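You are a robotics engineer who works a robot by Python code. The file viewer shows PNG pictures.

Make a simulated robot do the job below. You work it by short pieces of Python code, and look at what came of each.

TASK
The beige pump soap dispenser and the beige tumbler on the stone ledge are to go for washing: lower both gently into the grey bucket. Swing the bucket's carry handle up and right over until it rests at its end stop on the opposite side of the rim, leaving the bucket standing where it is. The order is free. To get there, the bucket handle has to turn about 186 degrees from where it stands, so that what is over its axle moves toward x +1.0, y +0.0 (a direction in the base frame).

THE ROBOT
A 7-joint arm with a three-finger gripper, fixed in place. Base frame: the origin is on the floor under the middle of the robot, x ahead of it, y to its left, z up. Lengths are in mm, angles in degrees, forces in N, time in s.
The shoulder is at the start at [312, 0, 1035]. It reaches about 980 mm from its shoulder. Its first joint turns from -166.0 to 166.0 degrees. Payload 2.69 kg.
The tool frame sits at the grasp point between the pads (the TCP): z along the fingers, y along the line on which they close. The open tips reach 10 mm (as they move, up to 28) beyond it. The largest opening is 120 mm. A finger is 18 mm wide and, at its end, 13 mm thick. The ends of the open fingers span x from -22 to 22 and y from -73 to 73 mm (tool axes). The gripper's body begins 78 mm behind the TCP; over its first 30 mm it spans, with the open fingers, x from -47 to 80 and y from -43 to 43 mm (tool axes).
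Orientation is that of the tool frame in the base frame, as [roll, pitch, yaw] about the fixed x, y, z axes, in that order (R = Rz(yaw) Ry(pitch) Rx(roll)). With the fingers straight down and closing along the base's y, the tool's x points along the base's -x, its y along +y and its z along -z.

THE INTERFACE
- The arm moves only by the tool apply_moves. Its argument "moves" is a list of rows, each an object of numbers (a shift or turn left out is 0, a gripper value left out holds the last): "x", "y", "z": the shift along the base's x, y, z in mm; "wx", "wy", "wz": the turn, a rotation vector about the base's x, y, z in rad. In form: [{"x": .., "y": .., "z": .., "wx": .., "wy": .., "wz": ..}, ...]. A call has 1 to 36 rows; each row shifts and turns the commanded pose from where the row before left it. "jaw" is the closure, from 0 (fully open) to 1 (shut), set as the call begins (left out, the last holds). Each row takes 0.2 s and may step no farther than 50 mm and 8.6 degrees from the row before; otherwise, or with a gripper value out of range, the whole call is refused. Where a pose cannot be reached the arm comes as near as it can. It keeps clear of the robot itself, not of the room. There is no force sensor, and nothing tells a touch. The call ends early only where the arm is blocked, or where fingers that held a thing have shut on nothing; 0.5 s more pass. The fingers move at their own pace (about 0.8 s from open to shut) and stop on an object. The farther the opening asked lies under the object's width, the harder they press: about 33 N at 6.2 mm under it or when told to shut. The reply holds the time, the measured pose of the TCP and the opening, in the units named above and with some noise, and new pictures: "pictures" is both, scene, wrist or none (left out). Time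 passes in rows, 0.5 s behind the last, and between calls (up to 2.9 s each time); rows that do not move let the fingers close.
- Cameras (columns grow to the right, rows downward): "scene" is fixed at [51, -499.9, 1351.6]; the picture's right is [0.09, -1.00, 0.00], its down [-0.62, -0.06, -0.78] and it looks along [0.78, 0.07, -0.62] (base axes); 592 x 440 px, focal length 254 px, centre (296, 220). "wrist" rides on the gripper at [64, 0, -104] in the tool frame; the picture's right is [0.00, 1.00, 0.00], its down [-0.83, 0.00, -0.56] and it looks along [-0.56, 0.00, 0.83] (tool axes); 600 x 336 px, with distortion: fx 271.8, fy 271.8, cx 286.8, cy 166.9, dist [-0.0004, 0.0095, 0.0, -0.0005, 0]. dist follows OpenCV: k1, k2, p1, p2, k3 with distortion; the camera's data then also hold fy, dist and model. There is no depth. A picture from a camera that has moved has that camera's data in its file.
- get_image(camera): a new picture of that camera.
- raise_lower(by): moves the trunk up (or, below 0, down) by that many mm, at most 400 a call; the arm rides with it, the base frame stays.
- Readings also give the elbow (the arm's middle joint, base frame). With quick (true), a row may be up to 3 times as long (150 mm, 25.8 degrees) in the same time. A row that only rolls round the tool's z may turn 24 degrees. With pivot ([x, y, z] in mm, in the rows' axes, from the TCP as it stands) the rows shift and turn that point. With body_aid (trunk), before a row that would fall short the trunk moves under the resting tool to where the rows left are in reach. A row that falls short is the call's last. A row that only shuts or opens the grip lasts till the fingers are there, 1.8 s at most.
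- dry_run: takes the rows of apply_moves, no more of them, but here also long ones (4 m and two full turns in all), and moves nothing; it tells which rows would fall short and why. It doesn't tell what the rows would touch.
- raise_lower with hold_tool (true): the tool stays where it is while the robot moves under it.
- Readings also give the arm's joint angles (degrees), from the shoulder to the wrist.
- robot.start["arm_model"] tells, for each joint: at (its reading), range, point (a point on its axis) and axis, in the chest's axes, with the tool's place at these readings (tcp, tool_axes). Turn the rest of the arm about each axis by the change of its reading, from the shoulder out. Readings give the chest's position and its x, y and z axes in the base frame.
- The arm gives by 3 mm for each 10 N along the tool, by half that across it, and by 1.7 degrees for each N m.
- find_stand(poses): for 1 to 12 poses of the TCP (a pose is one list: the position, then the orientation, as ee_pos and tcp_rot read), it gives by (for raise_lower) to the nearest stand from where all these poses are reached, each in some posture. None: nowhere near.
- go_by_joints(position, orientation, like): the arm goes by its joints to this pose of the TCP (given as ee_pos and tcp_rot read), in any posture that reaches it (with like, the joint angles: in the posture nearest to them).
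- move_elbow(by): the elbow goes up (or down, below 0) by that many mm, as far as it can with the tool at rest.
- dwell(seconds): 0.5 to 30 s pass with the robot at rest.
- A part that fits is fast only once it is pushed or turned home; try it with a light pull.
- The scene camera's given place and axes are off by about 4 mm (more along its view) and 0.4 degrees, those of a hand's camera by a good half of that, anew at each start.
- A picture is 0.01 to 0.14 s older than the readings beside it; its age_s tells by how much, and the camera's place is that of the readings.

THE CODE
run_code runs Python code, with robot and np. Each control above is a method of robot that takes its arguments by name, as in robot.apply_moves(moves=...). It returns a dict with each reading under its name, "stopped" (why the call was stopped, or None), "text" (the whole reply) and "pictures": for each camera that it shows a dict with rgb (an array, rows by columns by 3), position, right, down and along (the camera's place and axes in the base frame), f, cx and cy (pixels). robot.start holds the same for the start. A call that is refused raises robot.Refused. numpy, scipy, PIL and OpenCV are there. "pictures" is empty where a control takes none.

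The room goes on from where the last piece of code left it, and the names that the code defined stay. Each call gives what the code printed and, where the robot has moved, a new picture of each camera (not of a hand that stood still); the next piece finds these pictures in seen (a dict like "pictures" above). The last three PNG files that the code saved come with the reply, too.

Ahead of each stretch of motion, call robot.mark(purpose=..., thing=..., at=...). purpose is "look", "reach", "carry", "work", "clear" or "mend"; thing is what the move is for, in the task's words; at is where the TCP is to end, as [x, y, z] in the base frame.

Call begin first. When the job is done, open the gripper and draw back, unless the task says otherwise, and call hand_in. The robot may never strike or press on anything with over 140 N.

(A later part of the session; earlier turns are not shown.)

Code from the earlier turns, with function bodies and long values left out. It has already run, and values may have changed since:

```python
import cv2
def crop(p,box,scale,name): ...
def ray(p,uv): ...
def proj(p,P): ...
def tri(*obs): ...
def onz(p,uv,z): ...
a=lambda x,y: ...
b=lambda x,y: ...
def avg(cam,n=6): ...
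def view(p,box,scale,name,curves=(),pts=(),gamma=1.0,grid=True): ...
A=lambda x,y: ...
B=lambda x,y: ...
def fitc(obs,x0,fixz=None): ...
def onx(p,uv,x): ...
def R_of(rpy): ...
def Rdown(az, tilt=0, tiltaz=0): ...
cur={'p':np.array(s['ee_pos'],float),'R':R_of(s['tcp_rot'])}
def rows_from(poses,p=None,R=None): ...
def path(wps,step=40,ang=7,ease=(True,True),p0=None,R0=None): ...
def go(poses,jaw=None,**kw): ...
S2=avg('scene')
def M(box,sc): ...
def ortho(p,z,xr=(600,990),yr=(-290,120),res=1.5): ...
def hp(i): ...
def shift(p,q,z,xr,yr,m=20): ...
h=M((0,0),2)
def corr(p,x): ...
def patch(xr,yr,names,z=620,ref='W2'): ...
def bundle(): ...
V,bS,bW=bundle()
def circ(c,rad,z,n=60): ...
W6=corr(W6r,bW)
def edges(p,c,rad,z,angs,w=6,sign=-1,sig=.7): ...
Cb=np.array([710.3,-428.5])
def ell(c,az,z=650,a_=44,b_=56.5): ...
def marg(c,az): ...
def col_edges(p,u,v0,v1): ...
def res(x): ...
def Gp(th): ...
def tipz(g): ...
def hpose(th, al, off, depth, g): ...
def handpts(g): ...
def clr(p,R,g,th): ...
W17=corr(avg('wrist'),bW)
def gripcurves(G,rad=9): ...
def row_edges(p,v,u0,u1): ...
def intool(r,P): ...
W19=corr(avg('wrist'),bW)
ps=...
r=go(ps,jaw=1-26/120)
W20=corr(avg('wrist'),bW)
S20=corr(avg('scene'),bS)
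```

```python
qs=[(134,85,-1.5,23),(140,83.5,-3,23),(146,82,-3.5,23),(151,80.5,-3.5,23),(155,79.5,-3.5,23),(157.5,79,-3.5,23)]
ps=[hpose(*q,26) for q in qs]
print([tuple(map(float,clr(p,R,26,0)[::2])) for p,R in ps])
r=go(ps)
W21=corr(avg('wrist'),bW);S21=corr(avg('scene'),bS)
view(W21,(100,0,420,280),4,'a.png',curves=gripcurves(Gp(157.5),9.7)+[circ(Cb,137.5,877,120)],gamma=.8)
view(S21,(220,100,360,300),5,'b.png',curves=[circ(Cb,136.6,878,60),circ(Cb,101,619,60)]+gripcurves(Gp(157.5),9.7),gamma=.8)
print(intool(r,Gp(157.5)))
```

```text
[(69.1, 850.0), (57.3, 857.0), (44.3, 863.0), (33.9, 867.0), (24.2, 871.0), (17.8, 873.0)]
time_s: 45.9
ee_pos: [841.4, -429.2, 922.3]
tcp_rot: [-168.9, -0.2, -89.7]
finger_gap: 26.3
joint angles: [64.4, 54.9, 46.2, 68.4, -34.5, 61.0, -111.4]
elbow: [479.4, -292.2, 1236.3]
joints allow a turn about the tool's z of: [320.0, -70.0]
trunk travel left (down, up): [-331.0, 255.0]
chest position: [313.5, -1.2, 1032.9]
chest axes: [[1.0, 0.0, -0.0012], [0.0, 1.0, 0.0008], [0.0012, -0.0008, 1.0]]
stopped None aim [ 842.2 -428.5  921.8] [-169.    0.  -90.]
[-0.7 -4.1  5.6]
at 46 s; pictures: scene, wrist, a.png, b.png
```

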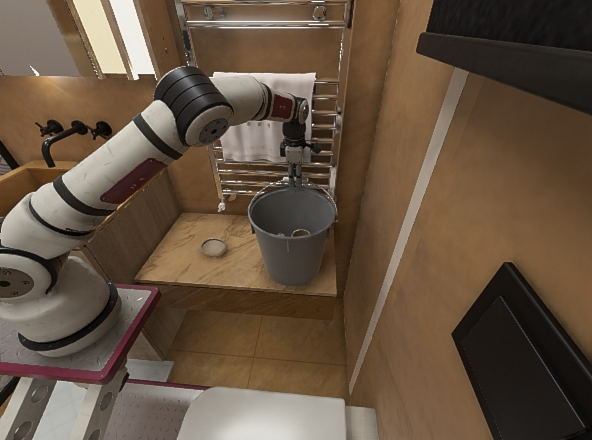

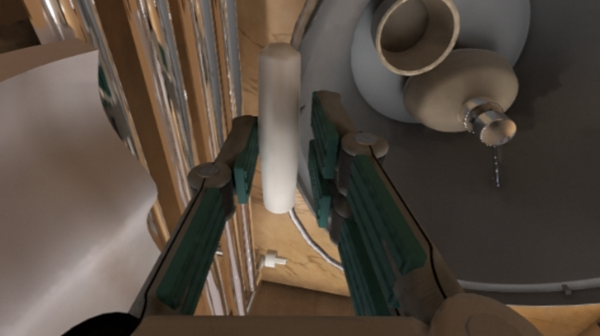

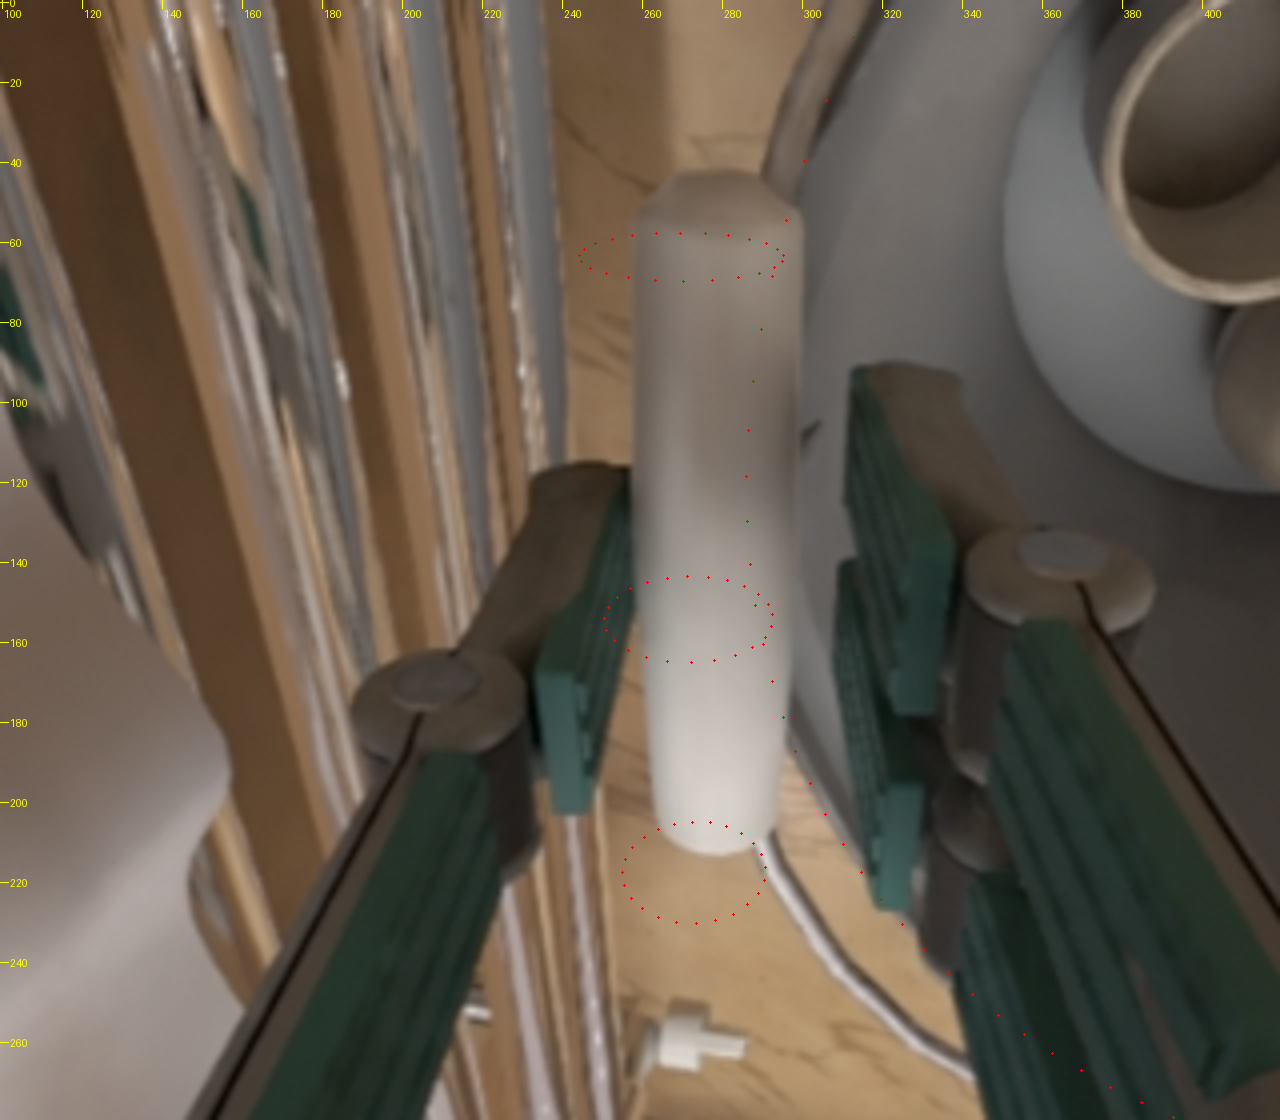

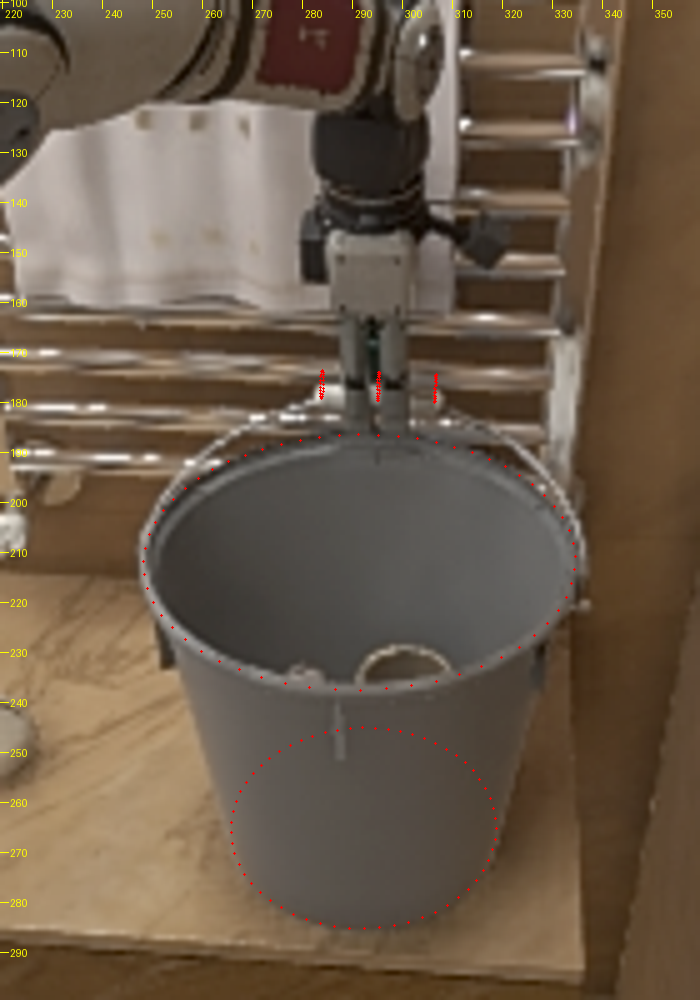

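```python
p0=cur['p'].copy()
ps=[(p0+[dx,0,dz],Rdown(270,90-al,0)) for dx,dz,al in[(1.2,-2.5,78.6),(2.2,-4.5,78.2),(3,-5.5,77.7),(3.8,-5.5,77),(4.8,-5.5,76.2),(6,-5.5,75.2)]]
print([tuple(map(float,clr(p,R,26,0)[::2])) for p,R in ps])
r=go(ps)
W22=corr(avg('wrist'),bW);S22=corr(avg('scene'),bS)
view(W22,(100,0,420,280),4,'a.png',curves=gripcurves(Gp(183),9.7)+[circ(Cb,137.5,877,120)],gamma=.8)
view(S22,(220,100,360,300),5,'b.png',curves=[circ(Cb,136.6,878,60),circ(Cb,101,619,60)],gamma=.8)
```

```text
[(14.9, 874.0), (12.6, 876.0), (11.1, 877.0), (10.3, 878.0), (9.5, 879.0), (8.6, 880.0)]
time_s: 47.7
ee_pos: [846.0, -429.3, 917.7]
tcp_rot: [-165.1, 0.1, -89.6]
finger_gap: 25.6
joint angles: [66.3, 55.1, 47.2, 70.9, -34.0, 56.1, -111.8]
elbow: [474.0, -296.3, 1237.4]
joints allow a turn about the tool's z of: [330.0, -70.0]
trunk travel left (down, up): [-331.0, 255.0]
chest position: [313.5, -1.2, 1032.9]
chest axes: [[1.0, 0.0, -0.0011], [0.0, 1.0, 0.0008], [0.0011, -0.0008, 1.0]]
stopped None aim [ 848.2 -428.5  916.3] [-165.2    0.   -90. ]
at 48 s; pictures: scene, wrist, a.png, b.png
```

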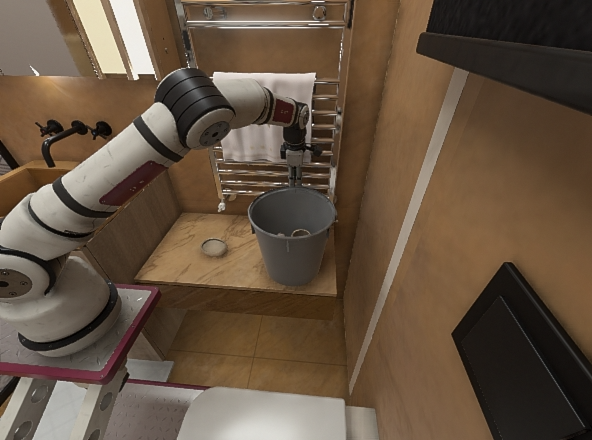

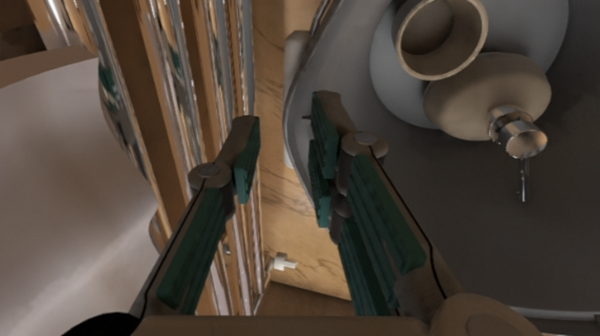

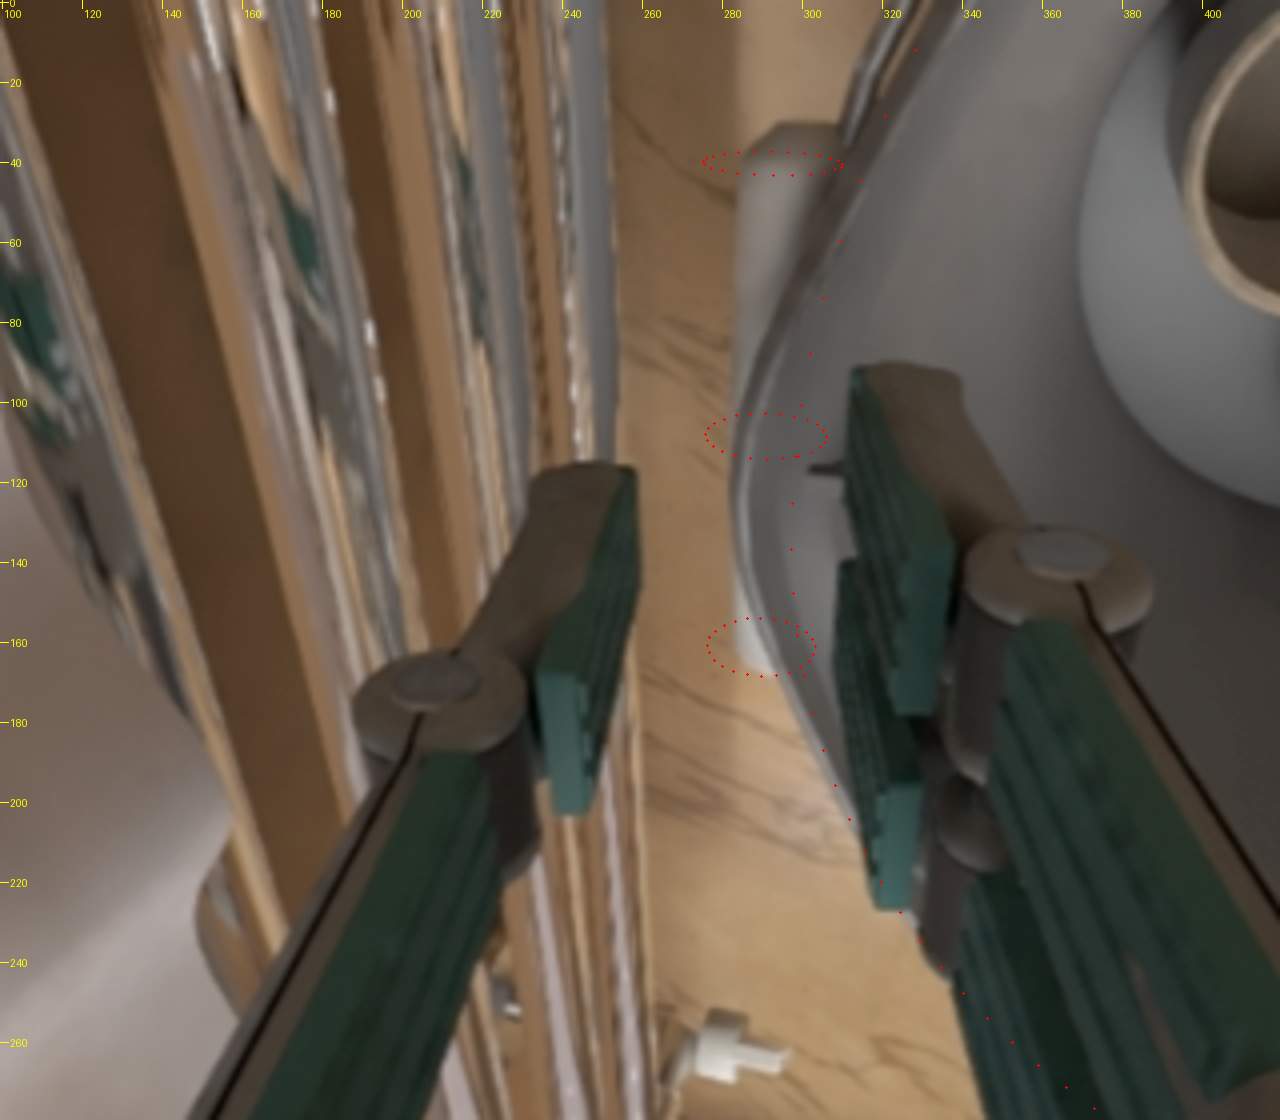

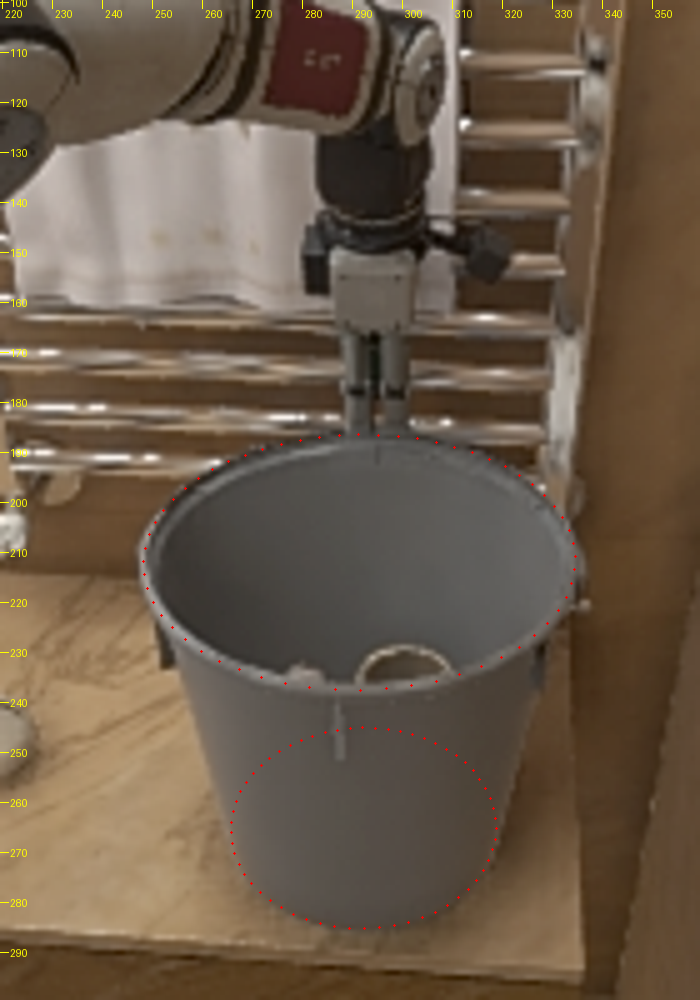

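```python
for z in(845,853.3,861,870):
    a1,a2=onz(W22,(302,29.8),z),onz(W22,(293,168.6),z);print(z,a1,a2,round(a2[1]-a1[1],1))
a1,a2=onz(W17,(311,24.6),853.3),onz(W17,(304,167),853.3);print('start',a1,a2,a2[1]-a1[1])
```

```text
845 [ 854.3 -472.9  845. ] [ 857.  -376.6  845. ] 96.3
853.3 [ 852.5 -474.   853.3] [ 855.1 -382.4  853.3] 91.6
861 [ 850.9 -474.9  861. ] [ 853.3 -387.7  861. ] 87.2
870 [ 848.9 -476.1  870. ] [ 851.2 -394.   870. ] 82.1
start [ 562.6 -474.3  853.3] [ 561.9 -383.3  853.3] 91.0
at 48 s; pictures: none, as the robot has not moved
```

```python
robot.mark(purpose='clear',thing="bucket's carry handle",at=[690,-400,1080])
Re=cur['R']
r=go(path([([785,-425,990],Re)],ease=(True,False)),pictures='none')
r=go(path([([690,-400,1080],Re)]),jaw=0)
S23=corr(avg('scene'),bS);W23=corr(avg('wrist'),bW)
view(S23,(170,60,360,300),5,'a.png',curves=[circ(Cb,136.6,878,60),circ(Cb,101,619,60)],gamma=.8)
view(W23,(0,0,600,336),2,'b.png',gamma=.8)
for n,(x0,y0,x1,y1) in dict(bucket=(262,255,330,290),dish=(198,236,219,250),towel=(215,120,240,163)).items():
    f=lambda p:p['rgb'][y0:y1,x0:x1].astype(np.float32).mean(2)
    print(n,cv2.findTransformECC(f(S2),f(S23),np.eye(2,3,dtype=np.float32),cv2.MOTION_TRANSLATION)[1][:,2])
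```

```text
time_s: 48.9
ee_pos: [786.0, -426.2, 990.4]
tcp_rot: [-165.0, 0.0, -89.8]
finger_gap: 25.6
joint angles: [75.5, 45.2, 51.6, 79.0, -29.1, 58.8, -114.8]
elbow: [417.7, -276.4, 1293.6]
joints allow a turn about the tool's z of: [330.0, -70.0]
trunk travel left (down, up): [-331.0, 255.0]
chest position: [313.4, -1.2, 1032.9]
chest axes: [[1.0, 0.0001, -0.001], [-0.0001, 1.0, 0.0008], [0.001, -0.0008, 1.0]]
stopped None aim [ 785. -425.  990.] [-165.2    0.   -90. ]
time_s: 50.5
ee_pos: [690.9, -400.9, 1079.1]
tcp_rot: [-165.1, -0.1, -89.8]
finger_gap: 119.9
joint angles: [93.7, 31.0, 61.8, 90.1, -20.1, 62.7, -121.4]
elbow: [333.2, -219.1, 1361.0]
joints allow a turn about the tool's z of: [320.0, -80.0]
trunk travel left (down, up): [-331.0, 255.0]
chest position: [313.3, -1.1, 1033.0]
chest axes: [[1.0, 0.0001, -0.0009], [0.0, 1.0, 0.0007], [0.0009, -0.0007, 1.0]]
stopped None aim [ 690. -400. 1080.] [-165.2    0.   -90. ]
bucket [0.89793193 0.05691072]
dish [-0.00105329  0.26302662]
towel [ 0.08995217 -0.01840511]
at 50 s; pictures: scene, wrist, a.png, b.png
```

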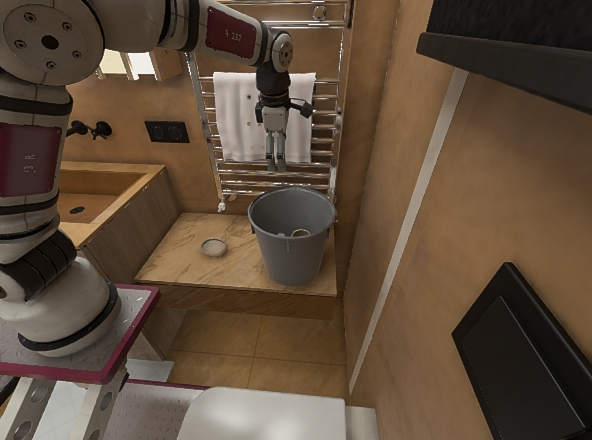

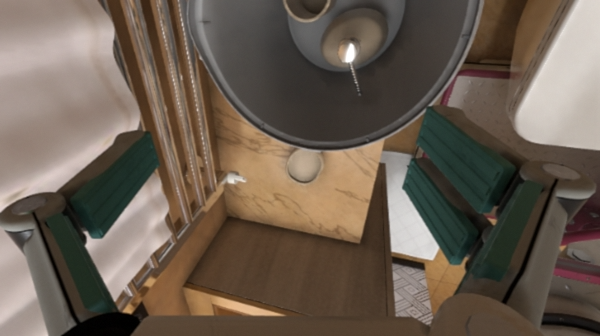

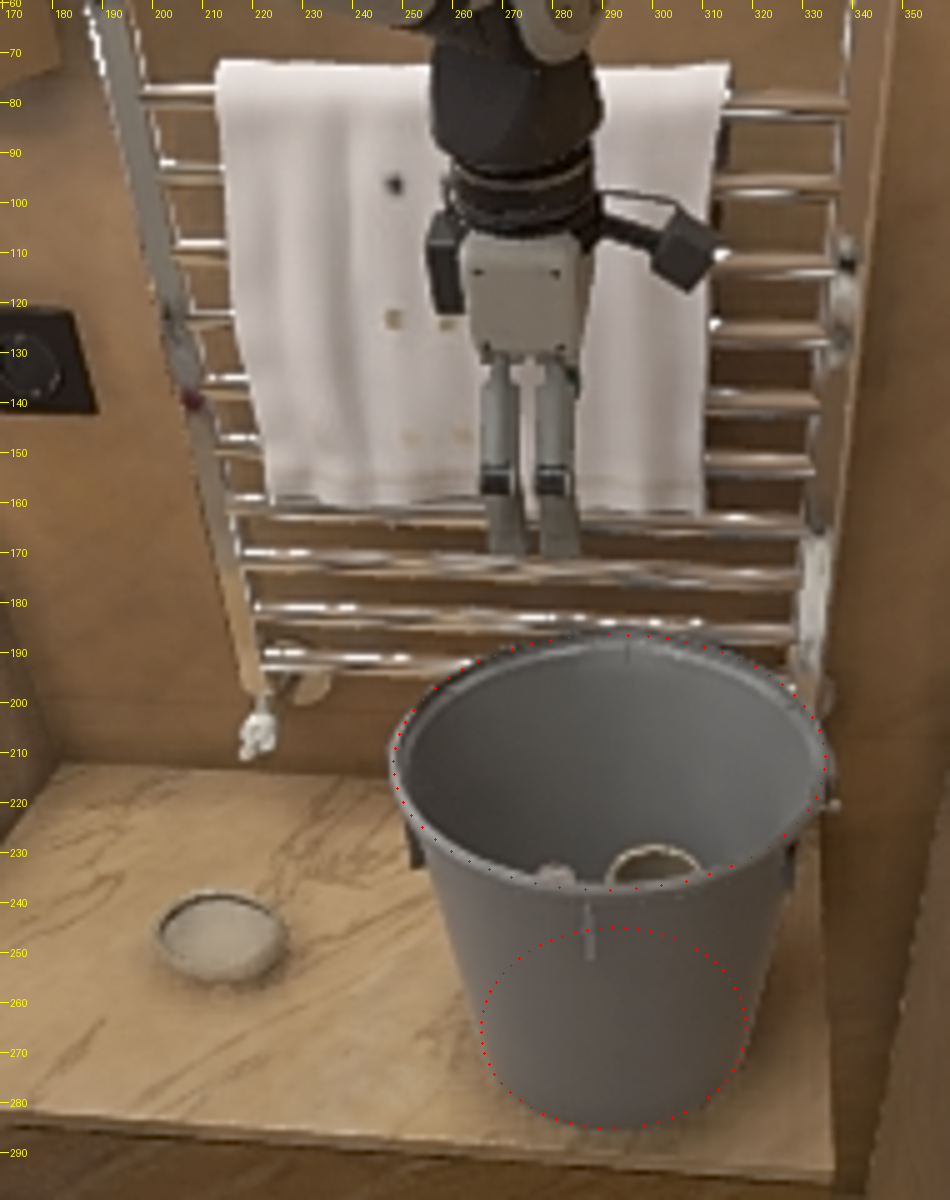

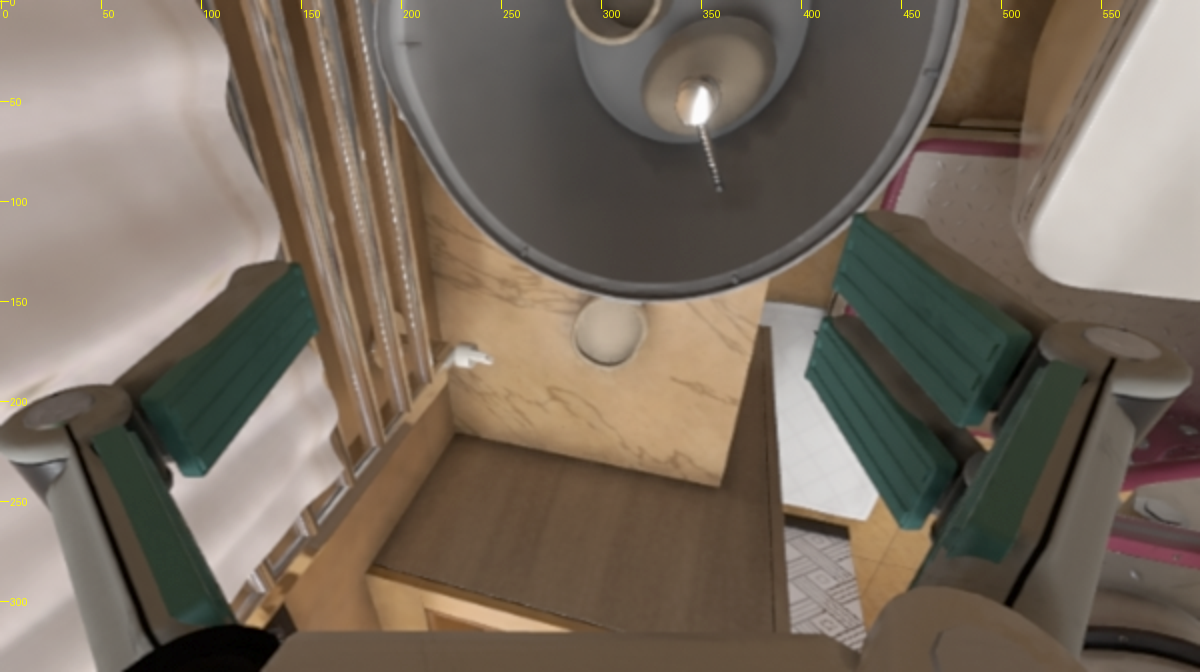

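Request:
hand_in()

```text
Handed in.
```

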